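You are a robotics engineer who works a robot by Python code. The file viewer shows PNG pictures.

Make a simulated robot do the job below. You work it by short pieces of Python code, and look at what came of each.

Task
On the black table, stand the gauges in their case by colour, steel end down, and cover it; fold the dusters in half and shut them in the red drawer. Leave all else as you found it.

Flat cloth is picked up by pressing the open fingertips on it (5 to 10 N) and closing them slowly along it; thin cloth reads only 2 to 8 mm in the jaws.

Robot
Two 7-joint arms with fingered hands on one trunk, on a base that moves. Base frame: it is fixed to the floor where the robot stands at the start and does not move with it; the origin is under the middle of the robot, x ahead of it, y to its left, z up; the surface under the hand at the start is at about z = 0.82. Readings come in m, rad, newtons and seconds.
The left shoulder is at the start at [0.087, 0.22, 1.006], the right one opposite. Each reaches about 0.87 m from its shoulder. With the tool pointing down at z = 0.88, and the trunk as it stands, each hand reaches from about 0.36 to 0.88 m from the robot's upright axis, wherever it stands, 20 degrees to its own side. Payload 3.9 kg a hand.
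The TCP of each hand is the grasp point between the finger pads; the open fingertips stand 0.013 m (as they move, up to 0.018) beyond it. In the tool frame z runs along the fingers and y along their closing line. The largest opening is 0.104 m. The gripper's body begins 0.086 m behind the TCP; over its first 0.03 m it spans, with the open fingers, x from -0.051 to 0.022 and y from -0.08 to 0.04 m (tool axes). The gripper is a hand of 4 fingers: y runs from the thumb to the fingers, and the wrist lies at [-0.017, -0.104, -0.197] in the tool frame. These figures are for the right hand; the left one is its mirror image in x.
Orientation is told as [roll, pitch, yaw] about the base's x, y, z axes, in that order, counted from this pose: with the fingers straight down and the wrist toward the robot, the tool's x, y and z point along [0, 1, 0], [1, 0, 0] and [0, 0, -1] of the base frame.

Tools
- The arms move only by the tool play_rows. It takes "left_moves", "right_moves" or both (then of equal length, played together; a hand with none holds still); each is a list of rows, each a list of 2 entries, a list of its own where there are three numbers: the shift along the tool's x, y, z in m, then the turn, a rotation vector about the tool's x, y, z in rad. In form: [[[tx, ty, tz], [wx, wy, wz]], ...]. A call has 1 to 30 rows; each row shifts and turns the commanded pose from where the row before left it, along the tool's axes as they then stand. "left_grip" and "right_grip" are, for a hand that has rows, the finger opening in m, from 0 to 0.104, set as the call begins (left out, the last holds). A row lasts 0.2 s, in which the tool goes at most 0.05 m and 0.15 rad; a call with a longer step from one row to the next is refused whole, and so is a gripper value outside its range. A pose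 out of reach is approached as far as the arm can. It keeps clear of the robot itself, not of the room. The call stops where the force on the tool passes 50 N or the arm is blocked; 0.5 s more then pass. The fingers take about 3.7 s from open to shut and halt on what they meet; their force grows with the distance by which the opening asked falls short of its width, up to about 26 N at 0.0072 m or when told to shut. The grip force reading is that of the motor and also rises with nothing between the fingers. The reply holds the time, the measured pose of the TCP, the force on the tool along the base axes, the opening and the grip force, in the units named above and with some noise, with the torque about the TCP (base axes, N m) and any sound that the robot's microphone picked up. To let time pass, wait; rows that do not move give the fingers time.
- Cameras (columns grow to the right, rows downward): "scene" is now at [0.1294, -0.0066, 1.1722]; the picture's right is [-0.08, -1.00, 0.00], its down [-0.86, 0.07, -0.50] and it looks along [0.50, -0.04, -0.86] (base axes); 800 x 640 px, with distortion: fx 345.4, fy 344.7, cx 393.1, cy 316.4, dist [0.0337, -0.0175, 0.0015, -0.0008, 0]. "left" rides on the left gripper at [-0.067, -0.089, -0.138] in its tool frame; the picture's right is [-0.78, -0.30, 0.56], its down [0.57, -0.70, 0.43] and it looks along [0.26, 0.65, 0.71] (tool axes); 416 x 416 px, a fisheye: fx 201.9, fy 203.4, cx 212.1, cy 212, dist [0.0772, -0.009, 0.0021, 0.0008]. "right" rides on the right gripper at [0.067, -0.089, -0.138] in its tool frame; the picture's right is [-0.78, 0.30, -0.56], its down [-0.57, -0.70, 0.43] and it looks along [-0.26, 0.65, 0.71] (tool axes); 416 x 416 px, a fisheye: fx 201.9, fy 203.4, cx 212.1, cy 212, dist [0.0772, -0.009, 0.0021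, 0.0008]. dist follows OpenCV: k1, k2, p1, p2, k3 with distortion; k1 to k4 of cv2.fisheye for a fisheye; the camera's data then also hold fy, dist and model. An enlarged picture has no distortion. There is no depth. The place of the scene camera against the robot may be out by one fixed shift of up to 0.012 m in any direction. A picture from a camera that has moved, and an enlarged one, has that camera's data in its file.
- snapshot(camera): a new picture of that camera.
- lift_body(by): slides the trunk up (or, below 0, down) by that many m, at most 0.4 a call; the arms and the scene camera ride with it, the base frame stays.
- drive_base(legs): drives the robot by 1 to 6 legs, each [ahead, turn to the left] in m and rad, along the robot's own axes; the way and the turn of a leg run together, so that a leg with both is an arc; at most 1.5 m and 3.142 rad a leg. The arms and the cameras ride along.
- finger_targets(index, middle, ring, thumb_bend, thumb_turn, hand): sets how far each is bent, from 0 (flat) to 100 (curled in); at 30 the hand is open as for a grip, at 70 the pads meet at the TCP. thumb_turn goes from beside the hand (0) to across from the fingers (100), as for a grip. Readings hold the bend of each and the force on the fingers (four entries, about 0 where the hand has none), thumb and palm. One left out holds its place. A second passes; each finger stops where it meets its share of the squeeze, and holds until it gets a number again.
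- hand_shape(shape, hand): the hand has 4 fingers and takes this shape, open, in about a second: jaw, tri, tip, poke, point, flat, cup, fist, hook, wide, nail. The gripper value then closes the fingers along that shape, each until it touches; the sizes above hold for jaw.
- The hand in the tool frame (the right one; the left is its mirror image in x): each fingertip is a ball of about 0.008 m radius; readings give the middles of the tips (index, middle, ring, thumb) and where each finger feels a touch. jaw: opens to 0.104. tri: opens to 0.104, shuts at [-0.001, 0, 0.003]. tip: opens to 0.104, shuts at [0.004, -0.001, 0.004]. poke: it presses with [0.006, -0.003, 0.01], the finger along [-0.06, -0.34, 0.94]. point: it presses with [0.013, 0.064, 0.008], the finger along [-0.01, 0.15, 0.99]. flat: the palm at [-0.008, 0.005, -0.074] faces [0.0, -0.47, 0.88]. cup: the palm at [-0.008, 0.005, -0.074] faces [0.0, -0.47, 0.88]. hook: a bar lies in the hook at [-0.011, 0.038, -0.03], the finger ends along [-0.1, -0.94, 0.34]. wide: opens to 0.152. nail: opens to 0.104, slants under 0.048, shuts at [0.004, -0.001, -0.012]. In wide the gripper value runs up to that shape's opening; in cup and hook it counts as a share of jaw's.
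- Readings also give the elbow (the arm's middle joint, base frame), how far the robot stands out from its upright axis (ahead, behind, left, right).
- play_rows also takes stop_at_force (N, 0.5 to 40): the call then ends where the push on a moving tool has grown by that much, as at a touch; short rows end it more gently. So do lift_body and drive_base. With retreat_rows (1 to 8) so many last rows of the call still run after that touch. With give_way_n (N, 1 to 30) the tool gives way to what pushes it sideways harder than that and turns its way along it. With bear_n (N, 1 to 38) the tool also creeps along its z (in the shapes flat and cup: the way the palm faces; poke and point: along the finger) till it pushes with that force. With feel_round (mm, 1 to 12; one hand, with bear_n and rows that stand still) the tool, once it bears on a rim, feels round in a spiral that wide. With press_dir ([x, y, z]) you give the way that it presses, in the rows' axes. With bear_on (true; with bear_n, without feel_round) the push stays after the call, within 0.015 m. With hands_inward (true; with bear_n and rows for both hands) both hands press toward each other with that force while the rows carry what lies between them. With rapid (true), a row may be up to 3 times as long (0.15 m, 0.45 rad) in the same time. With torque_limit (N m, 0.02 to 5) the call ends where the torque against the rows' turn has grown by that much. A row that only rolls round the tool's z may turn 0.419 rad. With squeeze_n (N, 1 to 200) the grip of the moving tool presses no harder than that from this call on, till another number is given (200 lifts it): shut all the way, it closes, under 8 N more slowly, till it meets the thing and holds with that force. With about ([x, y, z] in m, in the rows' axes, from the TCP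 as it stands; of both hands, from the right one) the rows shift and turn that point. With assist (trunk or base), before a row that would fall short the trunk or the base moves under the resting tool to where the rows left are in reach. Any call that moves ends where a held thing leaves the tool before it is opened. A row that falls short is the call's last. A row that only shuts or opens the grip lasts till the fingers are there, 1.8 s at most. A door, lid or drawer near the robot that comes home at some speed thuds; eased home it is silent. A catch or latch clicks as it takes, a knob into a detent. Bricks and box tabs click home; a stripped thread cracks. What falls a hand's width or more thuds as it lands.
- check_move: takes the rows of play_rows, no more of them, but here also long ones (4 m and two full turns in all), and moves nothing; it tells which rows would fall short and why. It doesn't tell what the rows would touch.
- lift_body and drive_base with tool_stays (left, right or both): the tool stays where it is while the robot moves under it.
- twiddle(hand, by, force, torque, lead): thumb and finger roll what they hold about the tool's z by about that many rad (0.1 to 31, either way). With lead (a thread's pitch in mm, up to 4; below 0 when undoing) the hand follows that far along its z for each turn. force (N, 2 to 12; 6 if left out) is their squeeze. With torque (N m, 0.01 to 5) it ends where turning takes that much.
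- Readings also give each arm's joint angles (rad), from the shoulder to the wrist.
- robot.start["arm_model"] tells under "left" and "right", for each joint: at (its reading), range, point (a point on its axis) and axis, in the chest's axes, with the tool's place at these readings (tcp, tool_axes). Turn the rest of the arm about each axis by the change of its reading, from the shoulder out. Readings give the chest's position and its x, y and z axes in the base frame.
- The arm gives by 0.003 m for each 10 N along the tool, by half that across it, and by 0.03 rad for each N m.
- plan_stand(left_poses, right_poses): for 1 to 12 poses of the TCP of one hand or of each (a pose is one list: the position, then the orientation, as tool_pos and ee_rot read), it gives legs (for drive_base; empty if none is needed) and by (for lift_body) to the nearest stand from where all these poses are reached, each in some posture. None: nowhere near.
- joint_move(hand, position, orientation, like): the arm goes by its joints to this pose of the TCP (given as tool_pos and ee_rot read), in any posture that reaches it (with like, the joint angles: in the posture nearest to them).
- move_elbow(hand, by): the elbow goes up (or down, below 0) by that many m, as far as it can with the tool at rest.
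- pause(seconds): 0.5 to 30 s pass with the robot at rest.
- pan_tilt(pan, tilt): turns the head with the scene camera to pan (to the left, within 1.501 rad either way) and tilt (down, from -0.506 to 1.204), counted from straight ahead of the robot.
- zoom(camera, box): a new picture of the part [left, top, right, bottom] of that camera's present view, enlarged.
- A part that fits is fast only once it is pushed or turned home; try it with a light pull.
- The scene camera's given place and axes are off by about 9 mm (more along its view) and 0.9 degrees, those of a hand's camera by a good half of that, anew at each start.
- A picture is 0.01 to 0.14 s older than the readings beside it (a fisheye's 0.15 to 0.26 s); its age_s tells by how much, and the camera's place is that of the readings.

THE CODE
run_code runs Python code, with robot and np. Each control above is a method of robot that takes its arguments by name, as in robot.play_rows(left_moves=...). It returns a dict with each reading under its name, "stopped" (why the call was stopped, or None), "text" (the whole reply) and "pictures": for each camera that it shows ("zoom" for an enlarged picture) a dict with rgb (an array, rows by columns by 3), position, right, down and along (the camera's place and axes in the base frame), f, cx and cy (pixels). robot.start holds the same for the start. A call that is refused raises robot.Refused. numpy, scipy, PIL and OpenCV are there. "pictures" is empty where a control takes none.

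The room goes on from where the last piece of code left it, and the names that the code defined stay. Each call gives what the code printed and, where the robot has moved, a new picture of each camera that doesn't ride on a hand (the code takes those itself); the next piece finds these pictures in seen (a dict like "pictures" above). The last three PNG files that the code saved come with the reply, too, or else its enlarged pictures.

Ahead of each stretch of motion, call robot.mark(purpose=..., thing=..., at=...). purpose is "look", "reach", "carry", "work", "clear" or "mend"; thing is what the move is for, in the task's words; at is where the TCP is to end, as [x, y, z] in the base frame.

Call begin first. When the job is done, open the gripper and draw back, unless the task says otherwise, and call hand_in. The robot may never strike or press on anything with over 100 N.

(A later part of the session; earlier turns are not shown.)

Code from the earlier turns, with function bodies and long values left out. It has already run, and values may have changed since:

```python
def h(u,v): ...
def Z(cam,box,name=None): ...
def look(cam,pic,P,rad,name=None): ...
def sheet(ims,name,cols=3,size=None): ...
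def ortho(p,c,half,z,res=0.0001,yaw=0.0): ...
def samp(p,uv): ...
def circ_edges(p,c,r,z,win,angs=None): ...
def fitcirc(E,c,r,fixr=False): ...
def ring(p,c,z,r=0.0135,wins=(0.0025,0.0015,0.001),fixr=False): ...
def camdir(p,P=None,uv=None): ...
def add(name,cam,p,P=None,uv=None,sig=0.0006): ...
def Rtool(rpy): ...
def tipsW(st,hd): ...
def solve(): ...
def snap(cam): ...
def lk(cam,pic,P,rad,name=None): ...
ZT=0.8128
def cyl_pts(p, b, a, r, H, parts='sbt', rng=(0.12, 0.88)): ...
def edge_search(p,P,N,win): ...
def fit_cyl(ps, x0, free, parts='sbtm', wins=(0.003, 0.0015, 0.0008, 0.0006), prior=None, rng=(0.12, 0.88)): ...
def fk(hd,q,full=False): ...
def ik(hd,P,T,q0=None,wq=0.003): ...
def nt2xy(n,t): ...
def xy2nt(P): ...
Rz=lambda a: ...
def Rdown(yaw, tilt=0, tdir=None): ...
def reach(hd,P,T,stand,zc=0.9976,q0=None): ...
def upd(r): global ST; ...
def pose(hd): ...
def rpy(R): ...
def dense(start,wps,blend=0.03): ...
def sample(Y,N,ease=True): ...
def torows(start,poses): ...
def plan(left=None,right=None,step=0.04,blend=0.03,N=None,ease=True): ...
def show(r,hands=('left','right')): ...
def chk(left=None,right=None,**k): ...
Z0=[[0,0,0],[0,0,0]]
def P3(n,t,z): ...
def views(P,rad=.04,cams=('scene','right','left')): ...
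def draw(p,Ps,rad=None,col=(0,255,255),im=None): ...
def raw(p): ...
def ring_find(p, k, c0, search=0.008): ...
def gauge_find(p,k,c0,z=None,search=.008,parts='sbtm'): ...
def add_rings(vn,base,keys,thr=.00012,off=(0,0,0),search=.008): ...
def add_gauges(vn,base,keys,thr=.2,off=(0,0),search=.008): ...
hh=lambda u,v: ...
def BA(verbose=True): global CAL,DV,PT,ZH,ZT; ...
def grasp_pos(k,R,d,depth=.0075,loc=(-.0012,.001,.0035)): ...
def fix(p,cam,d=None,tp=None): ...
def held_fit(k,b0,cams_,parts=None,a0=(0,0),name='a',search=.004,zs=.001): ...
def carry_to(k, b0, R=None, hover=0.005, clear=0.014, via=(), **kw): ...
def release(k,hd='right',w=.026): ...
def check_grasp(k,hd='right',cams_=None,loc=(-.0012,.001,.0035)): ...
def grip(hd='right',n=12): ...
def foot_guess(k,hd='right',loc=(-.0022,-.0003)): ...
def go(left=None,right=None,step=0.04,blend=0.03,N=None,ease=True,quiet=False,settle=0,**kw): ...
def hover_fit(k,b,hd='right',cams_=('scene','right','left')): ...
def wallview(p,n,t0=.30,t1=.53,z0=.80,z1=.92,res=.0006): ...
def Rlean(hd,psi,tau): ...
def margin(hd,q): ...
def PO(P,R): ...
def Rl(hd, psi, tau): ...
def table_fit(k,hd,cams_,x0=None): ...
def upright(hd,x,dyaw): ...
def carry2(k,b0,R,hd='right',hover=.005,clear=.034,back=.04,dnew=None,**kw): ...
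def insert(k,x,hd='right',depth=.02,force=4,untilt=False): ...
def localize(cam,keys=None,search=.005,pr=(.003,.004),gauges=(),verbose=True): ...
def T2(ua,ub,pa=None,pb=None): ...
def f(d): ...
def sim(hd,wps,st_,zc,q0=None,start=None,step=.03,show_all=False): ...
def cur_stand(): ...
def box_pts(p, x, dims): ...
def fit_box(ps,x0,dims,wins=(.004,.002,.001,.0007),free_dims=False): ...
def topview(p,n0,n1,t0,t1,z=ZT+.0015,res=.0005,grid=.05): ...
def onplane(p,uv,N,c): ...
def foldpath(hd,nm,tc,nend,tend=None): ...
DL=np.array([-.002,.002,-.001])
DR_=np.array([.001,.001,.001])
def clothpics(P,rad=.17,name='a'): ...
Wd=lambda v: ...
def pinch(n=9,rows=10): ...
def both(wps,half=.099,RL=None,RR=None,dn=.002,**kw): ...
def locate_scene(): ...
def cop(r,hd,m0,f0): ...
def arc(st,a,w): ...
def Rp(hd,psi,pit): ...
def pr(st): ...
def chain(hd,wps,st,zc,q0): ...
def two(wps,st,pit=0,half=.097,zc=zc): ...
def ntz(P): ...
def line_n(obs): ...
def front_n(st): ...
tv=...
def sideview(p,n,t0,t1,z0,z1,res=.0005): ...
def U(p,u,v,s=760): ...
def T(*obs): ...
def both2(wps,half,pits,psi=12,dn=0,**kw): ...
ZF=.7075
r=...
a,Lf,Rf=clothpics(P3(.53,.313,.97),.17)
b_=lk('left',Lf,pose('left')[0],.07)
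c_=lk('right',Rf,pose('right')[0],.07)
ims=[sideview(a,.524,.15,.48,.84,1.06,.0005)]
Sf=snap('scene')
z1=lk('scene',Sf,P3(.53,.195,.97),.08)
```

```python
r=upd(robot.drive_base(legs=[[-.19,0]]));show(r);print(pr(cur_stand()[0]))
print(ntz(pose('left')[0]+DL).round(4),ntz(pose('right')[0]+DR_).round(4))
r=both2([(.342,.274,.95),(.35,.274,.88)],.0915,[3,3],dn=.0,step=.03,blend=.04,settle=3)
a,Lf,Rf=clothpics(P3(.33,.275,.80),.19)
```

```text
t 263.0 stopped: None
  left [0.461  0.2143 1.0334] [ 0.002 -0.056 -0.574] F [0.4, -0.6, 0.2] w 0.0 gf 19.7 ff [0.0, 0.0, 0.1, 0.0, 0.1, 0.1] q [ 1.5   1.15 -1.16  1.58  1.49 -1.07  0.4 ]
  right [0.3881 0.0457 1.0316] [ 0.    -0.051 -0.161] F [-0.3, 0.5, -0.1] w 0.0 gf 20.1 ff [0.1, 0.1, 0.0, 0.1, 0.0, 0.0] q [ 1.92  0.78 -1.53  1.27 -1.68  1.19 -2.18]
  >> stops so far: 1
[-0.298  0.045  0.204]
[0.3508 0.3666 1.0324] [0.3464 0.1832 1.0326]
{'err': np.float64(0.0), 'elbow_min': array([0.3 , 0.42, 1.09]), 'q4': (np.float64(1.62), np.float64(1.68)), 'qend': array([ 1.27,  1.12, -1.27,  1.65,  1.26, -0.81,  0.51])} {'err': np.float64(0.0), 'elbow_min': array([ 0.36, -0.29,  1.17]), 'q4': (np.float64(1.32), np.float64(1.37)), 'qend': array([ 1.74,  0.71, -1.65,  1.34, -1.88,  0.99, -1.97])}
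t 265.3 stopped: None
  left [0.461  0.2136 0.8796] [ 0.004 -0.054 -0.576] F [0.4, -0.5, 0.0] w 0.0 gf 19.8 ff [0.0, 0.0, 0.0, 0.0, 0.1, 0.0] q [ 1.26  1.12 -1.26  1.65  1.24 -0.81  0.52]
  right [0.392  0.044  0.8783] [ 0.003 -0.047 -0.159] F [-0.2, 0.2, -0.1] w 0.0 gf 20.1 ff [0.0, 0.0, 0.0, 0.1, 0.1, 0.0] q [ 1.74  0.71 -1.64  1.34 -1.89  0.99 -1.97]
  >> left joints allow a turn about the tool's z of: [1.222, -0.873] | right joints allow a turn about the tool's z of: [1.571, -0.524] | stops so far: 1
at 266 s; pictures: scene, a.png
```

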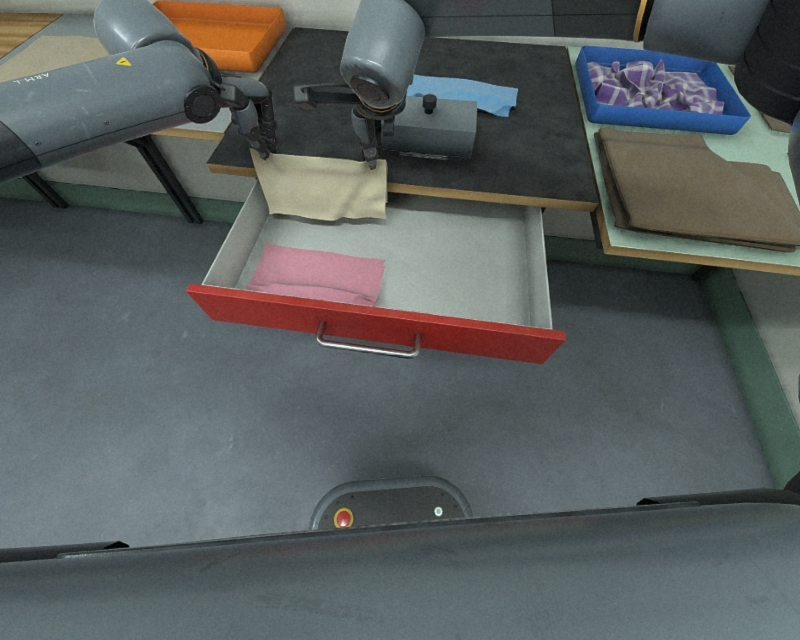

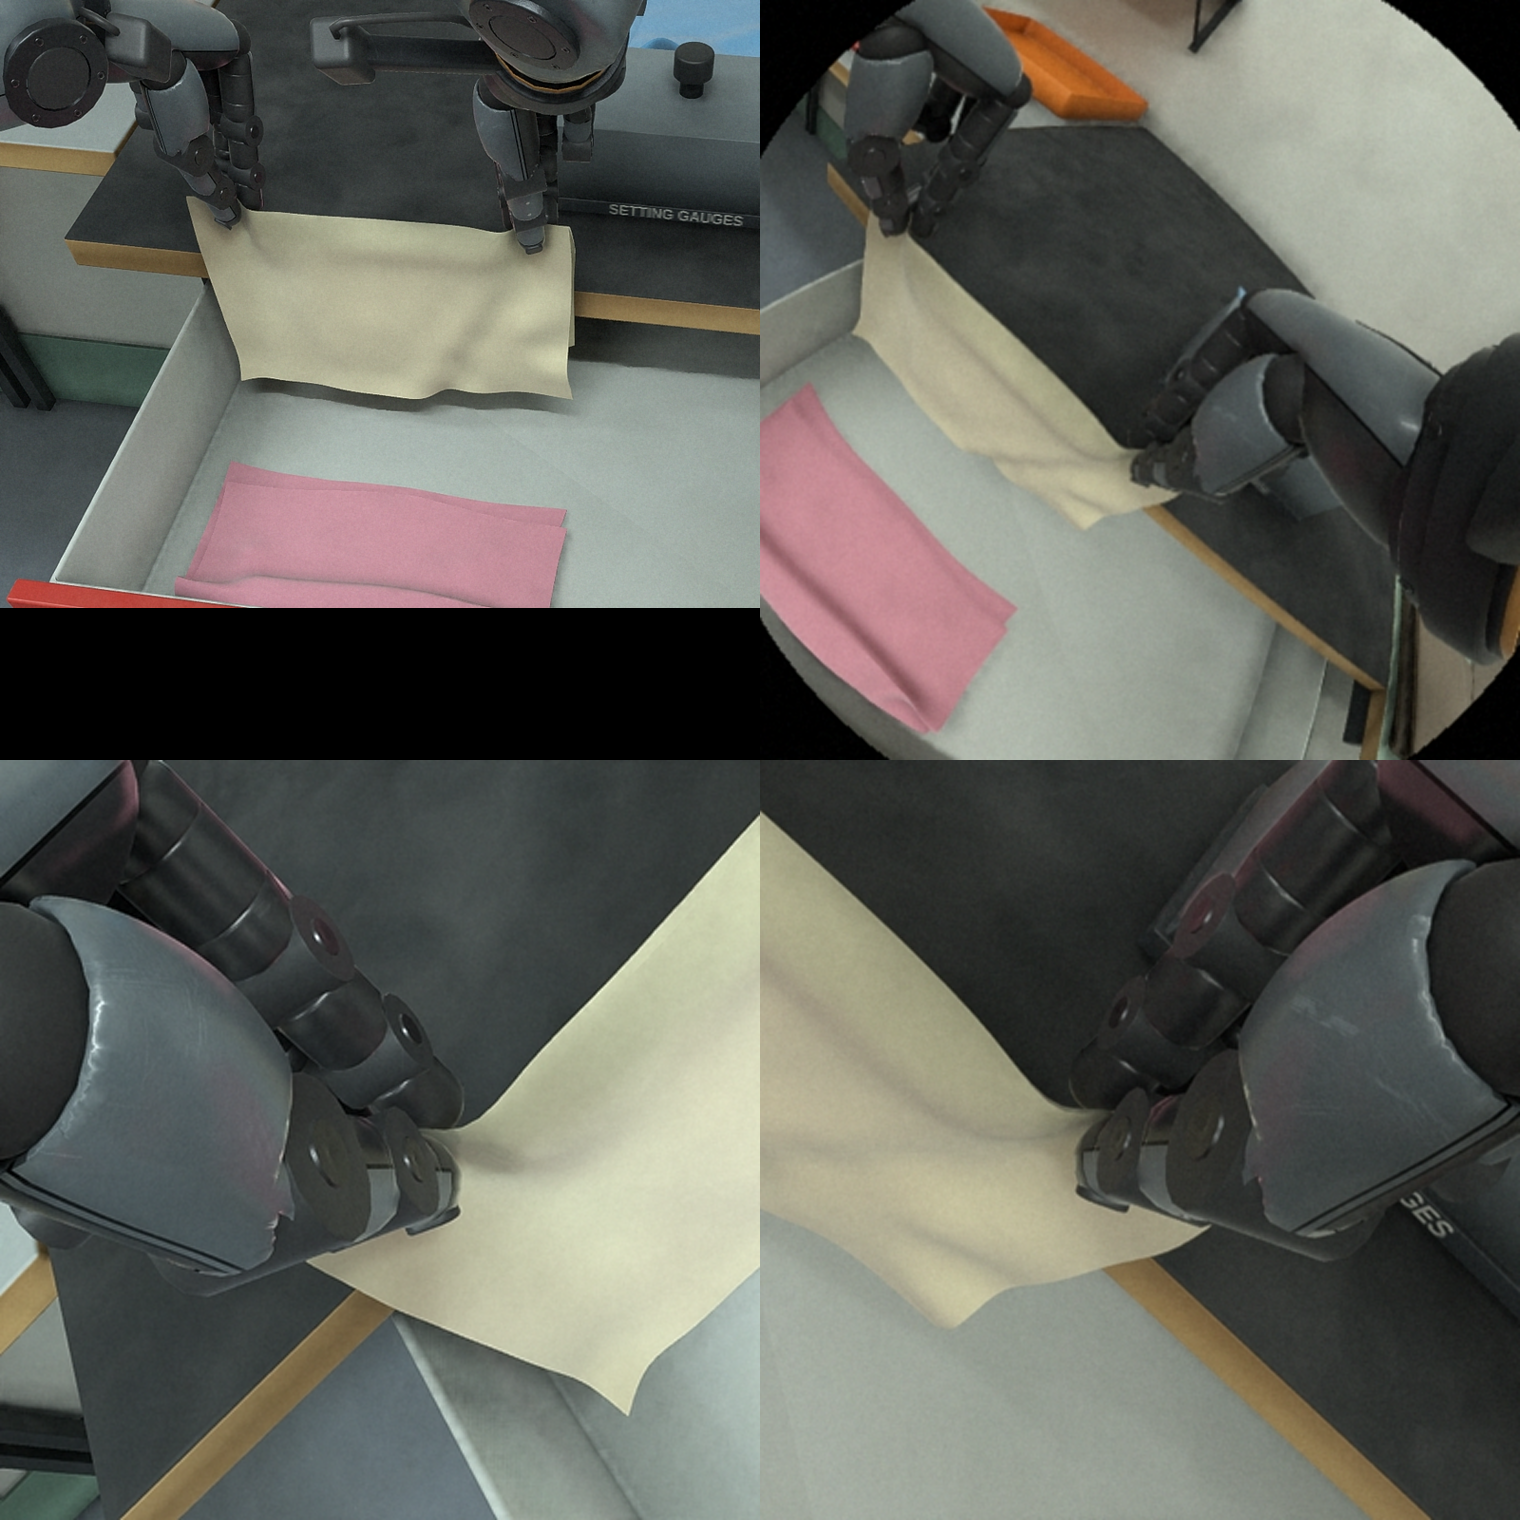

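```python
def both3(wps,half,pits,psi=12,dn=0,dzs=None,**kw):
    dzs=dzs or [0]*len(wps)
    L=[(P3(n+dn,t+half,z+dz)-DL,Rp('left',psi,p_)) for (n,t,z),p_,dz in zip(wps,pits,dzs)];R=[(P3(n,t-half,z-dz)-DR_,Rp('right',psi,p_)) for (n,t,z),p_,dz in zip(wps,pits,dzs)]
    print(sim('left',L,*cur_stand()),sim('right',R,*cur_stand()))
    return go(left=L,right=R,**kw)
r=both3([(.357,.274,.86),(.357,.274,.842),(.315,.274,.838),(.285,.274,.81)],.0915,[3,3,3,3],dzs=[.002,.003,.003,.002],step=.016,blend=.008,settle=2)
a,Lf,Rf=clothpics(P3(.31,.275,.75),.17)
```

```text
{'err': np.float64(0.0), 'elbow_min': array([0.26, 0.46, 1.07]), 'q4': (np.float64(1.63), np.float64(1.89)), 'qend': array([ 1.07,  1.26, -1.29,  1.89,  1.  , -0.7 ,  0.71])} {'err': np.float64(0.0), 'elbow_min': array([ 0.37, -0.29,  1.15]), 'q4': (np.float64(1.31), np.float64(1.56)), 'qend': array([ 1.69,  0.69, -1.71,  1.56, -2.09,  1.01, -1.66])}
t 268.4 stopped: None
  left [0.3986 0.2366 0.8131] [-0.007 -0.047 -0.574] F [0.5, -0.7, 0.0] w 0.0 gf 20.2 ff [0.1, 0.0, 0.1, 0.1, 0.0, 0.0] q [ 1.08  1.26 -1.3   1.89  1.02 -0.7   0.71]
  right [0.3306 0.0668 0.8064] [-0.004 -0.054 -0.157] F [-0.2, 0.2, 0.1] w 0.0 gf 19.9 ff [0.0, 0.1, 0.1, 0.0, 0.0, 0.1] q [ 1.7   0.69 -1.72  1.57 -2.09  1.01 -1.66]
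  >> left joints allow a turn about the tool's z of: [2.269, -1.047] | right joints allow a turn about the tool's z of: [2.094, -0.698] | stops so far: 1
at 268 s; pictures: scene, a.png
```

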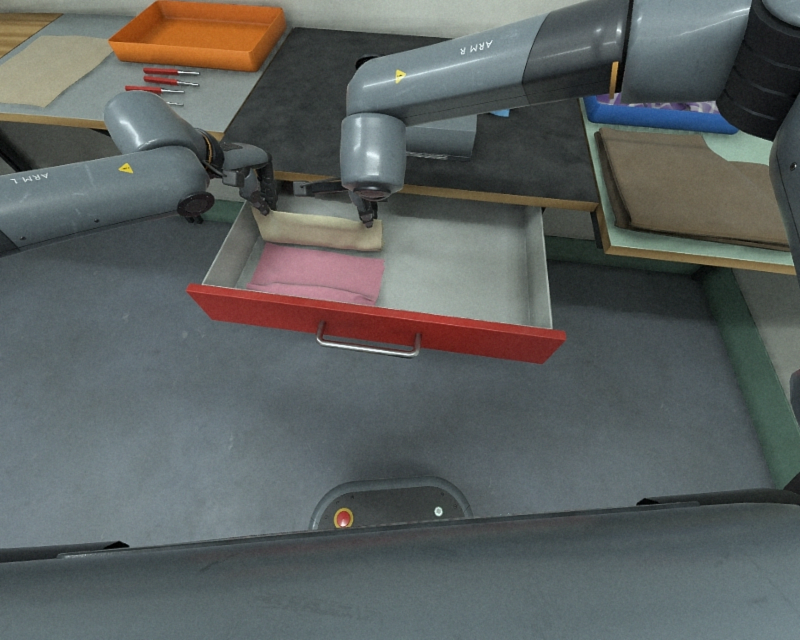

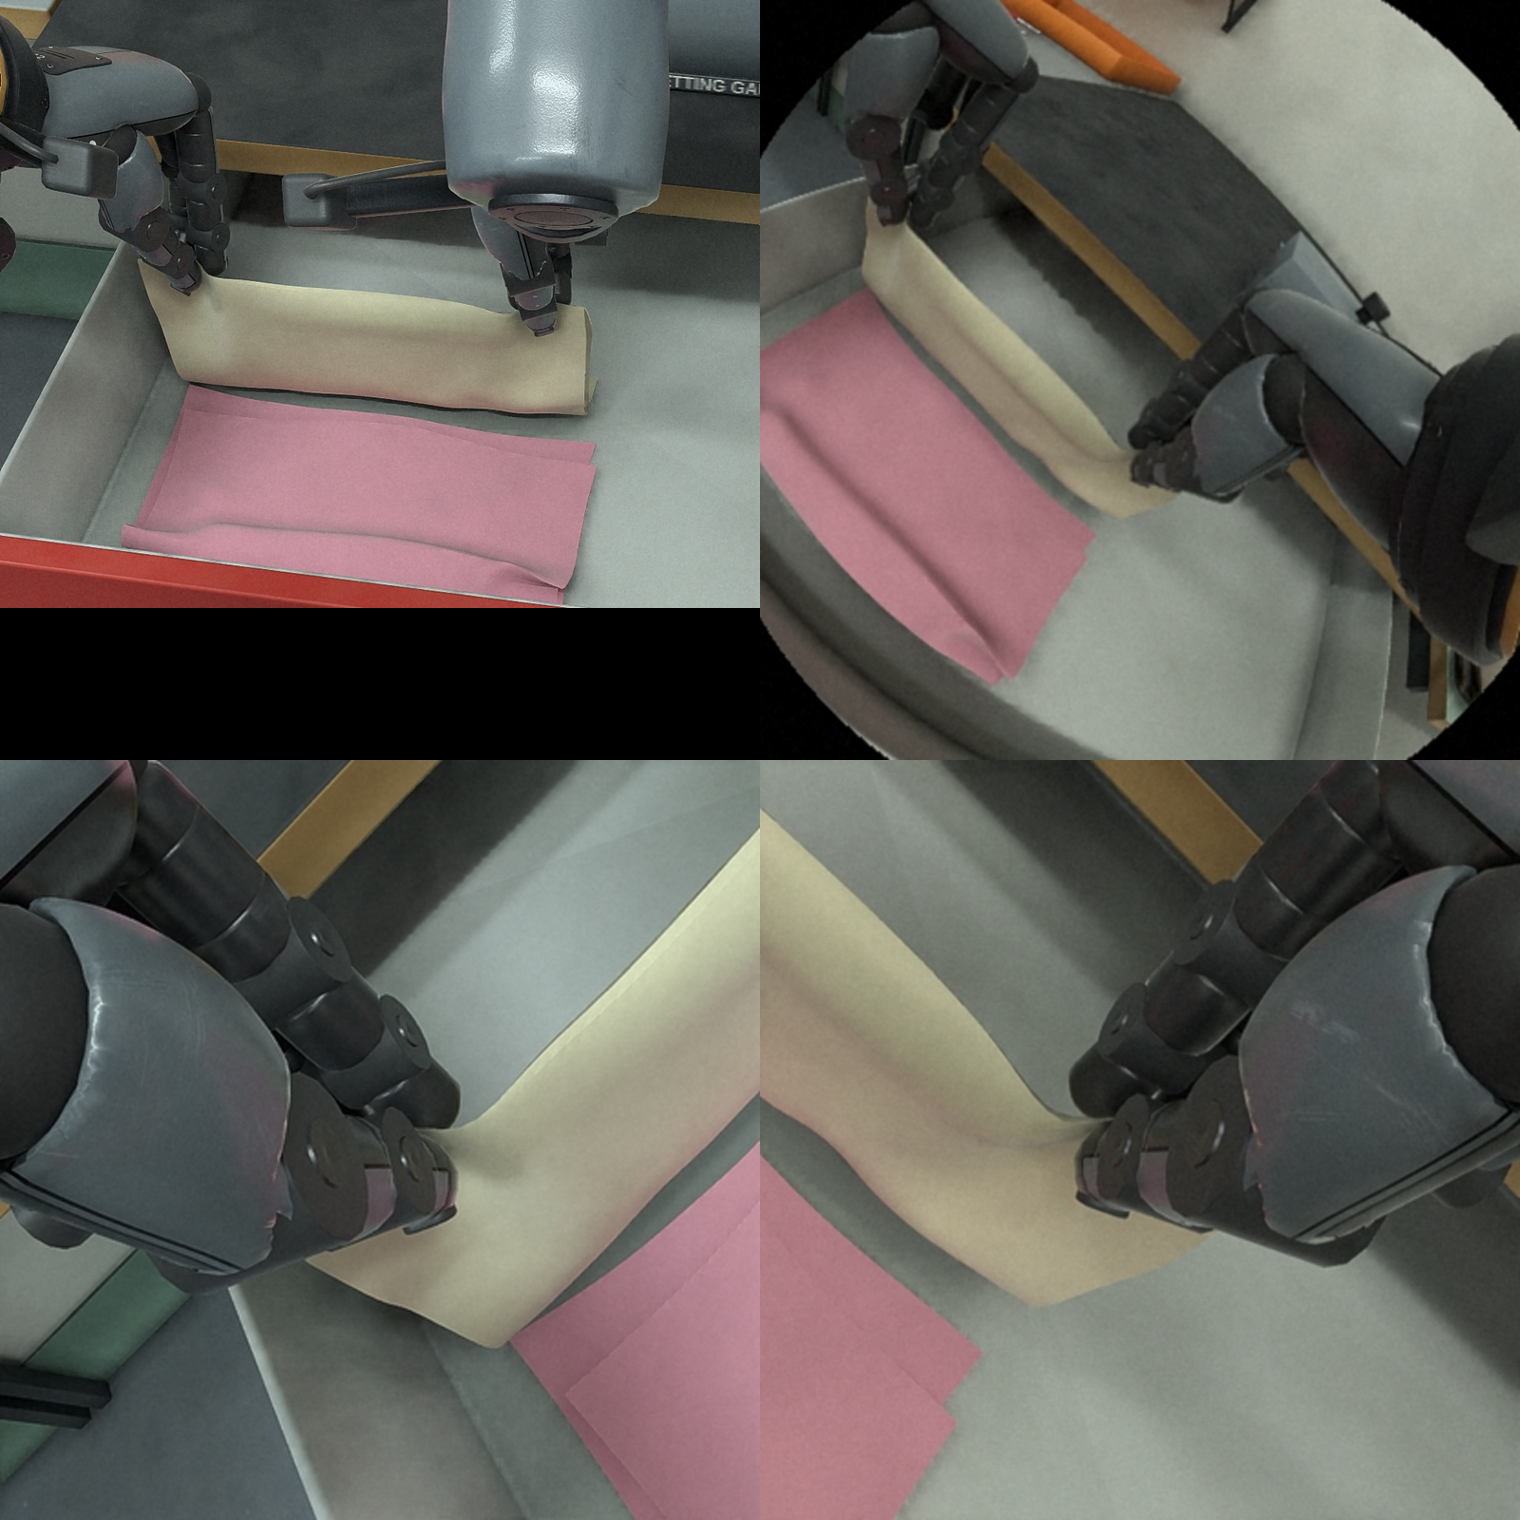

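```python
Sf=snap('scene')
sheet([lk('scene',Sf,P3(.30,.155,.735),.045),lk('scene',Sf,P3(.30,.39,.735),.05)],'z',2)
```

```text
at 268 s; pictures: z.png
```

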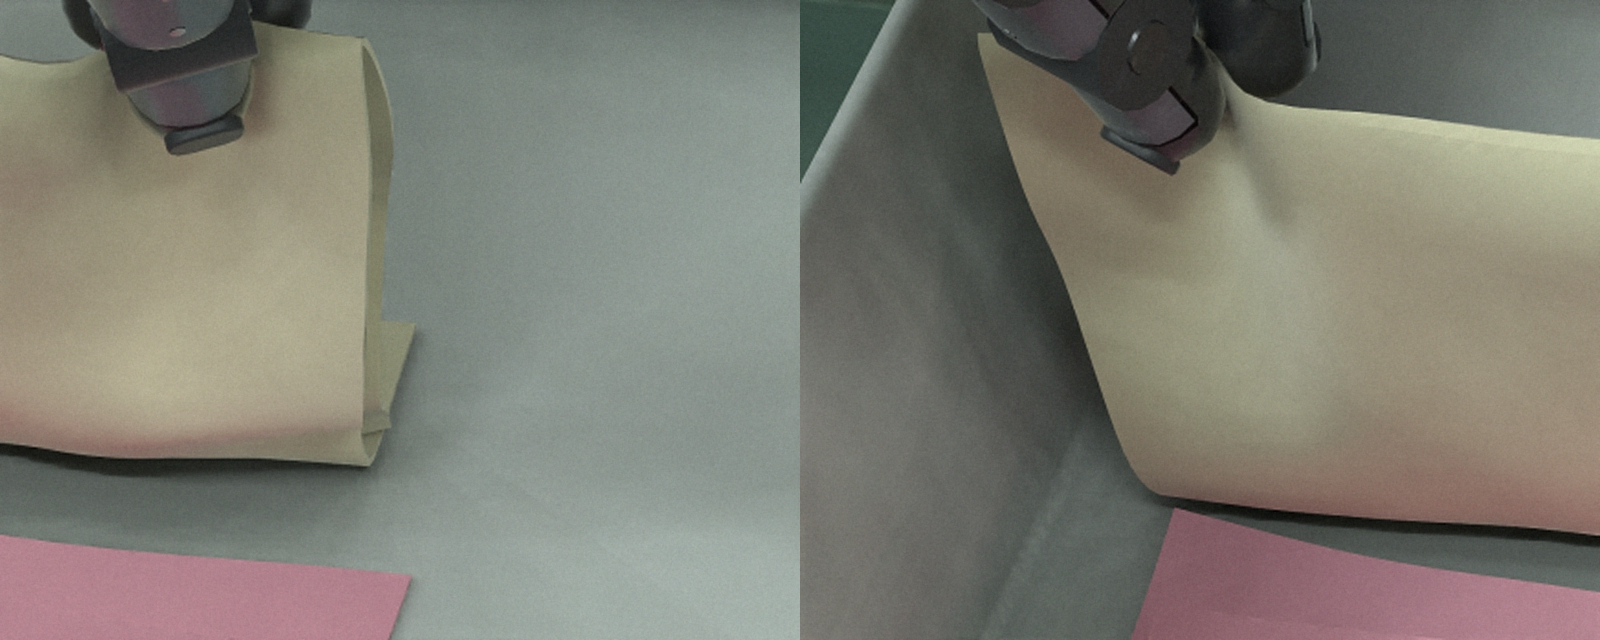

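```python
r=both3([(.258,.274,.797),(.228,.274,.765),(.208,.274,.735)],.0915,[3,2,1],dzs=[.001,0,0],step=.016,blend=.012,settle=2)
a,Lf,Rf=clothpics(P3(.26,.275,.72),.17)
sheet([tv(p,.10,.40,.10,.45,z=ZF+.004) for p in (a,Lf,Rf)],'tv2',3)
```

```text
{'err': np.float64(0.0), 'elbow_min': array([0.22, 0.48, 1.05]), 'q4': (np.float64(1.99), np.float64(2.04)), 'qend': array([ 0.84,  1.35, -1.32,  2.04,  0.69, -0.62,  0.9 ])} {'err': np.float64(0.0), 'elbow_min': array([ 0.38, -0.27,  1.12]), 'q4': (np.float64(1.65), np.float64(1.7)), 'qend': array([ 1.62,  0.59, -1.77,  1.7 , -2.25,  1.08, -1.4 ])}
t 270.7 stopped: None
  left [0.3274 0.2647 0.7354] [ 0.005 -0.021 -0.579] F [0.7, -0.4, 0.3] w 0.0 gf 20.4 ff [0.0, 0.0, 0.1, 0.0, 0.0, 0.0] q [ 0.83  1.35 -1.31  2.04  0.68 -0.62  0.9 ]
  right [0.2594 0.0944 0.7342] [ 0.002 -0.021 -0.159] F [0.0, 0.2, 0.4] w 0.0 gf 20.1 ff [0.0, 0.1, 0.1, 0.0, 0.0, 0.0] q [ 1.62  0.59 -1.77  1.7  -2.25  1.08 -1.39]
  >> left joints allow a turn about the tool's z of: [0.349, -0.873] | right joints allow a turn about the tool's z of: [5.236, -0.698] | stops so far: 1
at 271 s; pictures: scene, a.png, tv2.png
```

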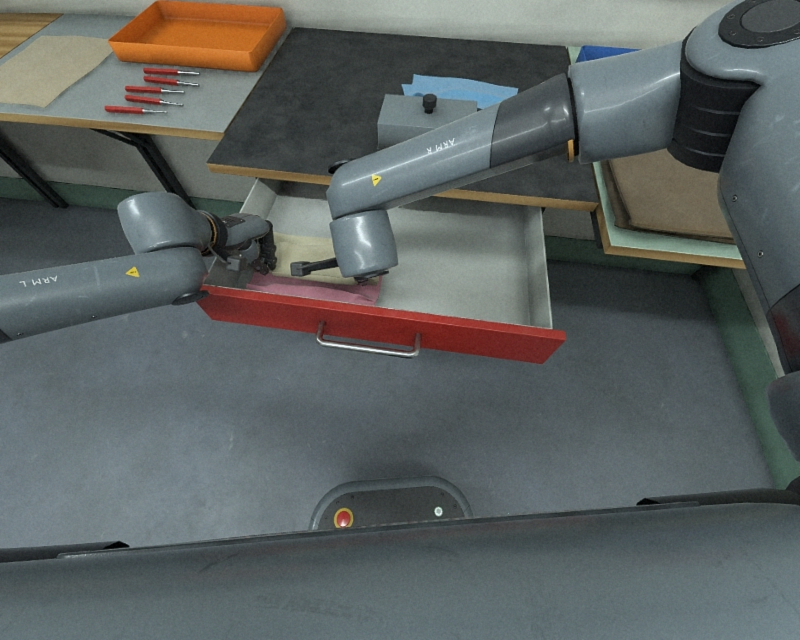

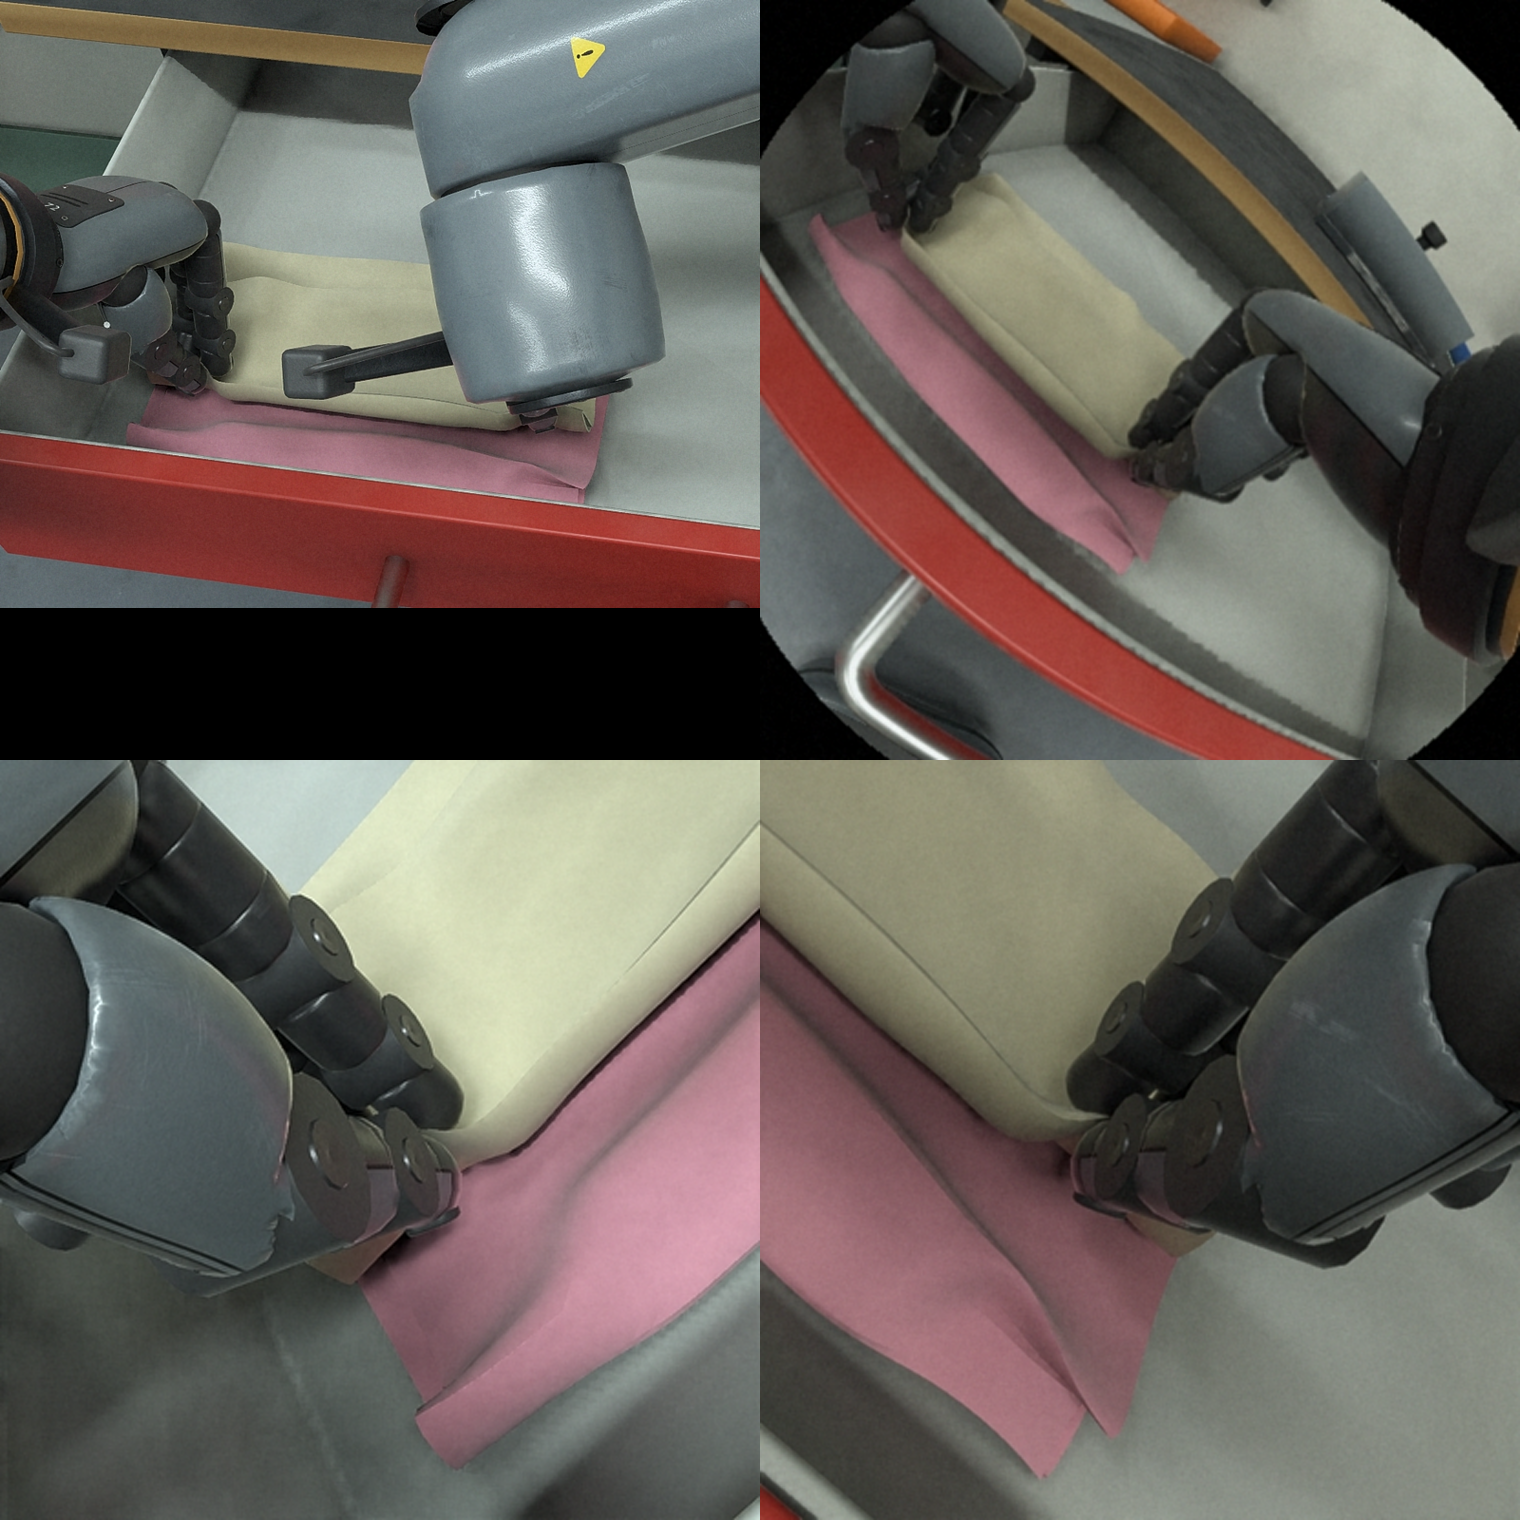

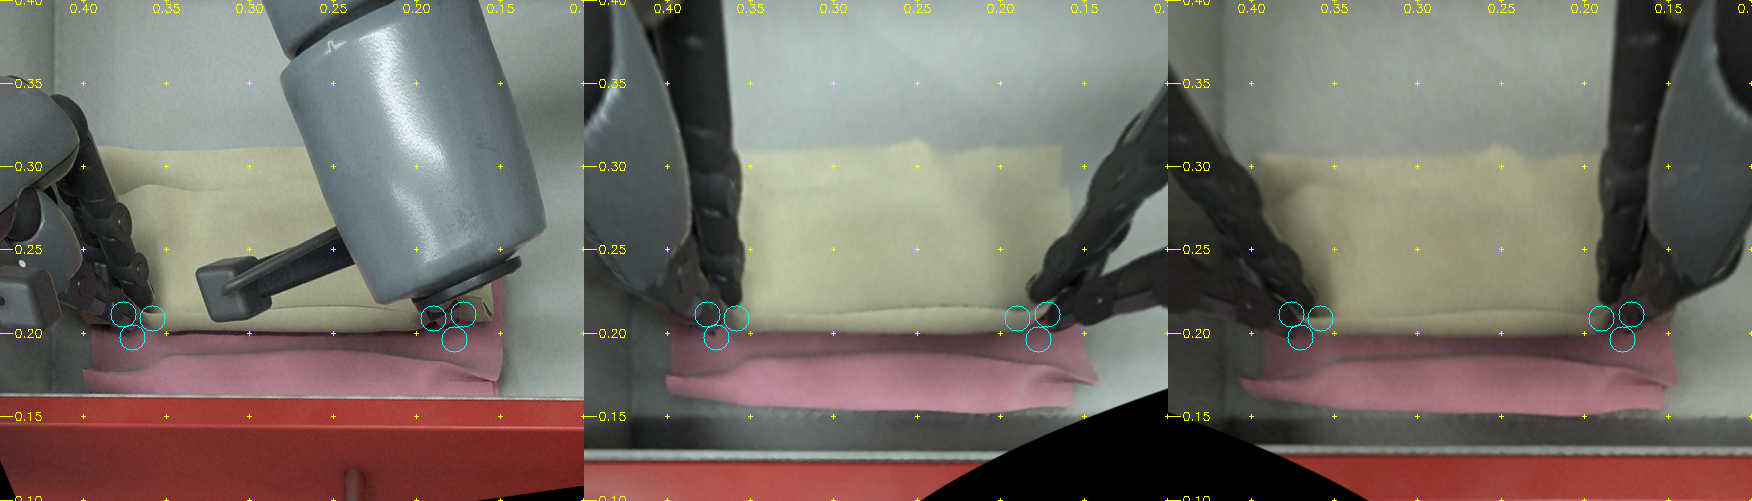

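```python
robot.mark(purpose='clear',thing='cream duster',at=P3(.20,.274,.83).tolist())
r=both3([(.200,.274,.735)],.0915,[1],N=4,ease=False,left_grip=.034,right_grip=.034,quiet=True)
r=both3([(.199,.274,.765),(.21,.268,.83)],.0915,[1,1],step=.035,blend=.02,settle=2)
a,Lf,Rf=clothpics(P3(.24,.275,.72),.17)
sheet([tv(p,.10,.40,.10,.45,z=ZF+.004) for p in (a,Lf,Rf)],'tv2',3)
```

```text
{'err': np.float64(0.0), 'elbow_min': array([0.21, 0.48, 1.05]), 'q4': (np.float64(2.05), np.float64(2.07)), 'qend': array([ 0.82,  1.37, -1.31,  2.07,  0.68, -0.62,  0.91])} {'err': np.float64(0.0), 'elbow_min': array([ 0.38, -0.27,  1.12]), 'q4': (np.float64(1.71), np.float64(1.72)), 'qend': array([ 1.62,  0.59, -1.77,  1.72, -2.25,  1.1 , -1.37])}
{'err': np.float64(0.0), 'elbow_min': array([0.21, 0.49, 1.07]), 'q4': (np.float64(2.13), np.float64(2.19)), 'qend': array([ 1.  ,  1.48, -1.24,  2.19,  0.97, -0.75,  0.8 ])} {'err': np.float64(0.0), 'elbow_min': array([ 0.37, -0.27,  1.14]), 'q4': (np.float64(1.77), np.float64(1.81)), 'qend': array([ 1.76,  0.74, -1.68,  1.81, -2.06,  1.14, -1.52])}
t 273.7 stopped: None
  left [0.3267 0.2581 0.8315] [ 0.    -0.017 -0.578] F [0.5, -0.3, -0.1] w 0.0335 gf 0.1 ff [0.1, 0.0, 0.1, 0.0, 0.0, 0.1] q [ 1.03  1.48 -1.27  2.19  0.97 -0.74  0.81]
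  right [0.2581 0.0892 0.8293] [ 0.    -0.023 -0.15 ] F [-0.6, -0.1, 0.0] w 0.0331 gf 0.0 ff [0.0, 0.0, 0.1, 0.1, 0.1, 0.0] q [ 1.78  0.74 -1.7   1.81 -2.06  1.13 -1.52]
  >> left joints allow a turn about the tool's z of: [3.491, -0.873] | right joints allow a turn about the tool's z of: [5.061, -0.873] | stops so far: 1
at 274 s; pictures: scene, a.png, tv2.png
```

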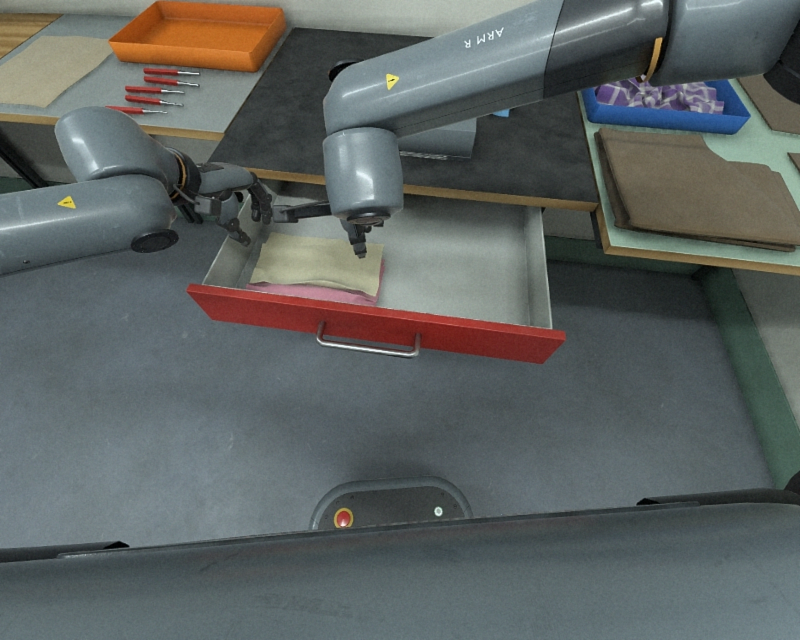

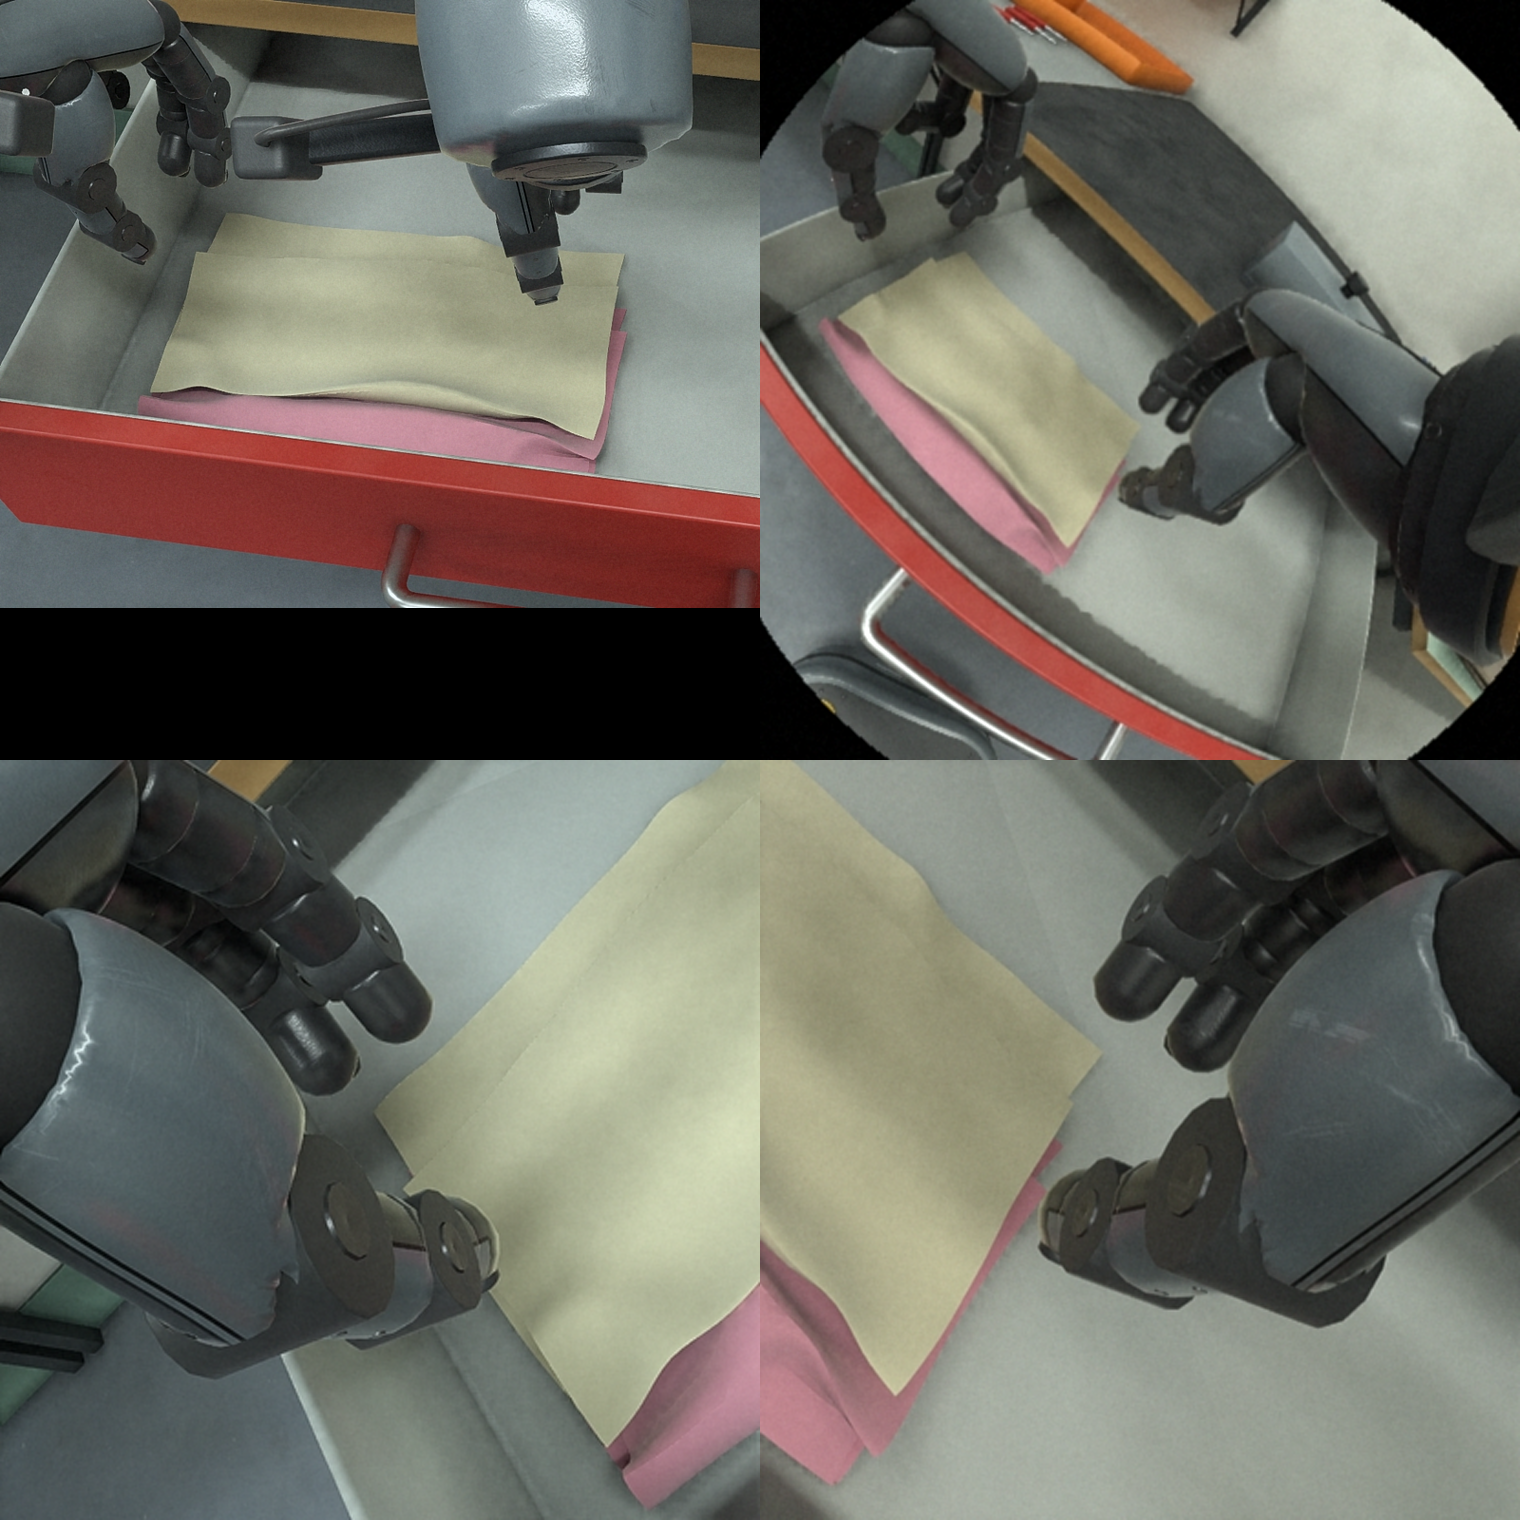

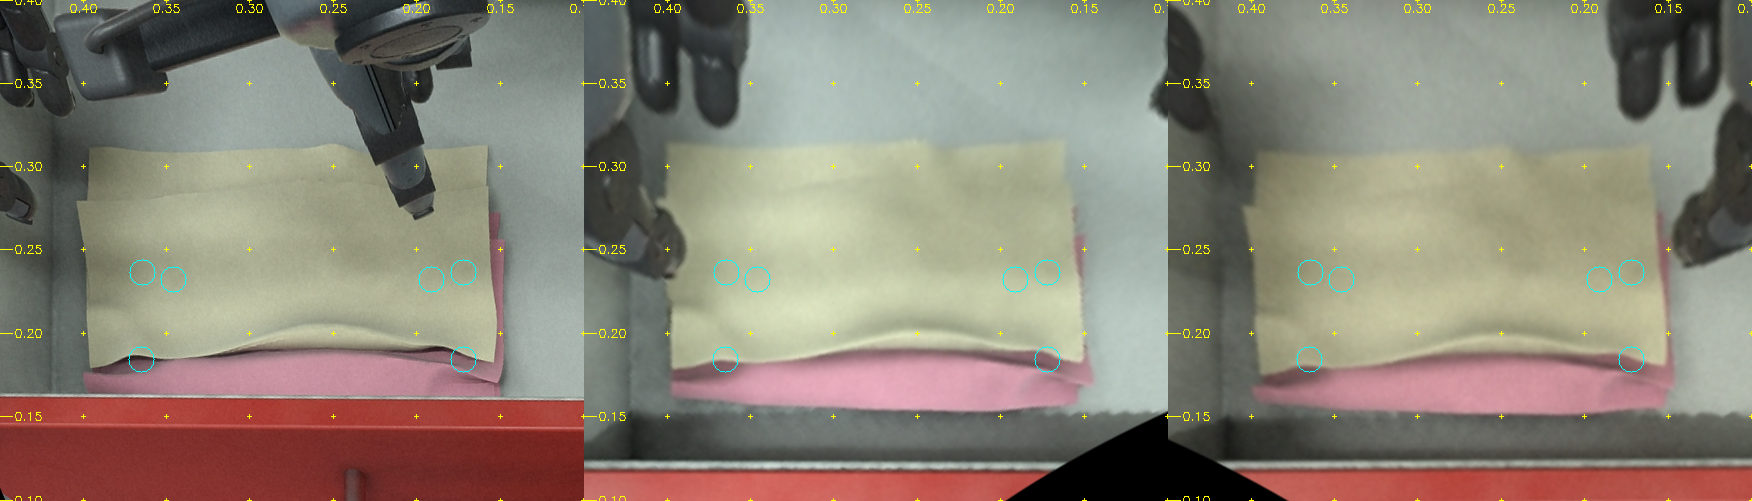

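```python
robot.mark(purpose='work',thing='cream duster (even up the fold)',at=P3(.26,.275,.726).tolist())
RLm,RRm=Rp('left',12,-6),Rp('right',12,-6)
gl=P3(.238,.372,.731)-DL;gr=P3(.243,.182,.729)-DR_
wl=[(gl+[0,0,.04],RLm),(gl,RLm)];wr=[(gr+[0,0,.04],RRm),(gr,RRm)]
RW,PS=plan(wl,wr,step=.03,blend=.03);t_=robot.check_move(left_moves=RW['left'],right_moves=RW['right'])['text'];print(t_)
if t_.startswith('every row'):
    r=go(left=wl,right=wr,step=.03,blend=.03,settle=1)
    r=upd(robot.play_rows(left_moves=[Z0]*5,right_moves=[Z0]*5,bear_n=1.5));show(r)
    a,Lf,Rf=clothpics(P3(.26,.275,.72),.17)
    sheet([tv(p,.10,.40,.10,.45,z=ZF+.004) for p in (a,Lf,Rf)],'tv2',3)
```

```text
every row is in reach
left fingertips at the last pose, as now bent (base frame): [[0.374, 0.24, 0.726], [0.385, 0.256, 0.726], [0.374, 0.286, 0.787], [0.337, 0.275, 0.732]]
right fingertips at the last pose, as now bent (base frame): [[0.316, 0.086, 0.721], [0.313, 0.066, 0.722], [0.285, 0.051, 0.783], [0.265, 0.085, 0.728]]
t 275.5 stopped: None
  left [0.3581 0.2605 0.7319] [ 0.002  0.105 -0.571] F [0.5, -0.2, -0.1] w 0.0335 gf 0.1 ff [0.0, 0.0, 0.1, 0.0, 0.0, 0.0] q [ 0.98  1.23 -1.35  1.88  0.98 -0.74  0.7 ]
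  right [0.2909 0.0806 0.7277] [-0.003  0.108 -0.16 ] F [-0.5, -0.1, 0.1] w 0.0331 gf 0.0 ff [0.1, 0.1, 0.1, 0.0, 0.0, 0.1] q [ 1.58  0.59 -1.75  1.5  -2.03  0.98 -1.67]
  >> left joints allow a turn about the tool's z of: [2.094, -0.873] | right joints allow a turn about the tool's z of: [1.745, -0.698] | stops so far: 1
t 276.7 stopped: None
  left [0.3584 0.2607 0.729 ] [ 0.     0.105 -0.571] F [0.5, -0.3, -0.1] w 0.0335 gf 0.1 ff [0.0, 0.0, 0.0, 0.0, 0.0, 0.0] q [ 0.97  1.23 -1.35  1.88  0.97 -0.73  0.7 ]
  right [0.2907 0.081  0.7249] [-0.002  0.108 -0.16 ] F [-0.4, -0.4, -0.1] w 0.0331 gf 0.1 ff [0.0, 0.0, 0.0, 0.0, 0.0, 0.0] q [ 1.58  0.59 -1.76  1.49 -2.04  0.97 -1.67]
  >> left joints allow a turn about the tool's z of: [2.094, -0.873] | right joints allow a turn about the tool's z of: [1.745, -0.698] | stops so far: 1
at 277 s; pictures: scene, a.png, tv2.png
```

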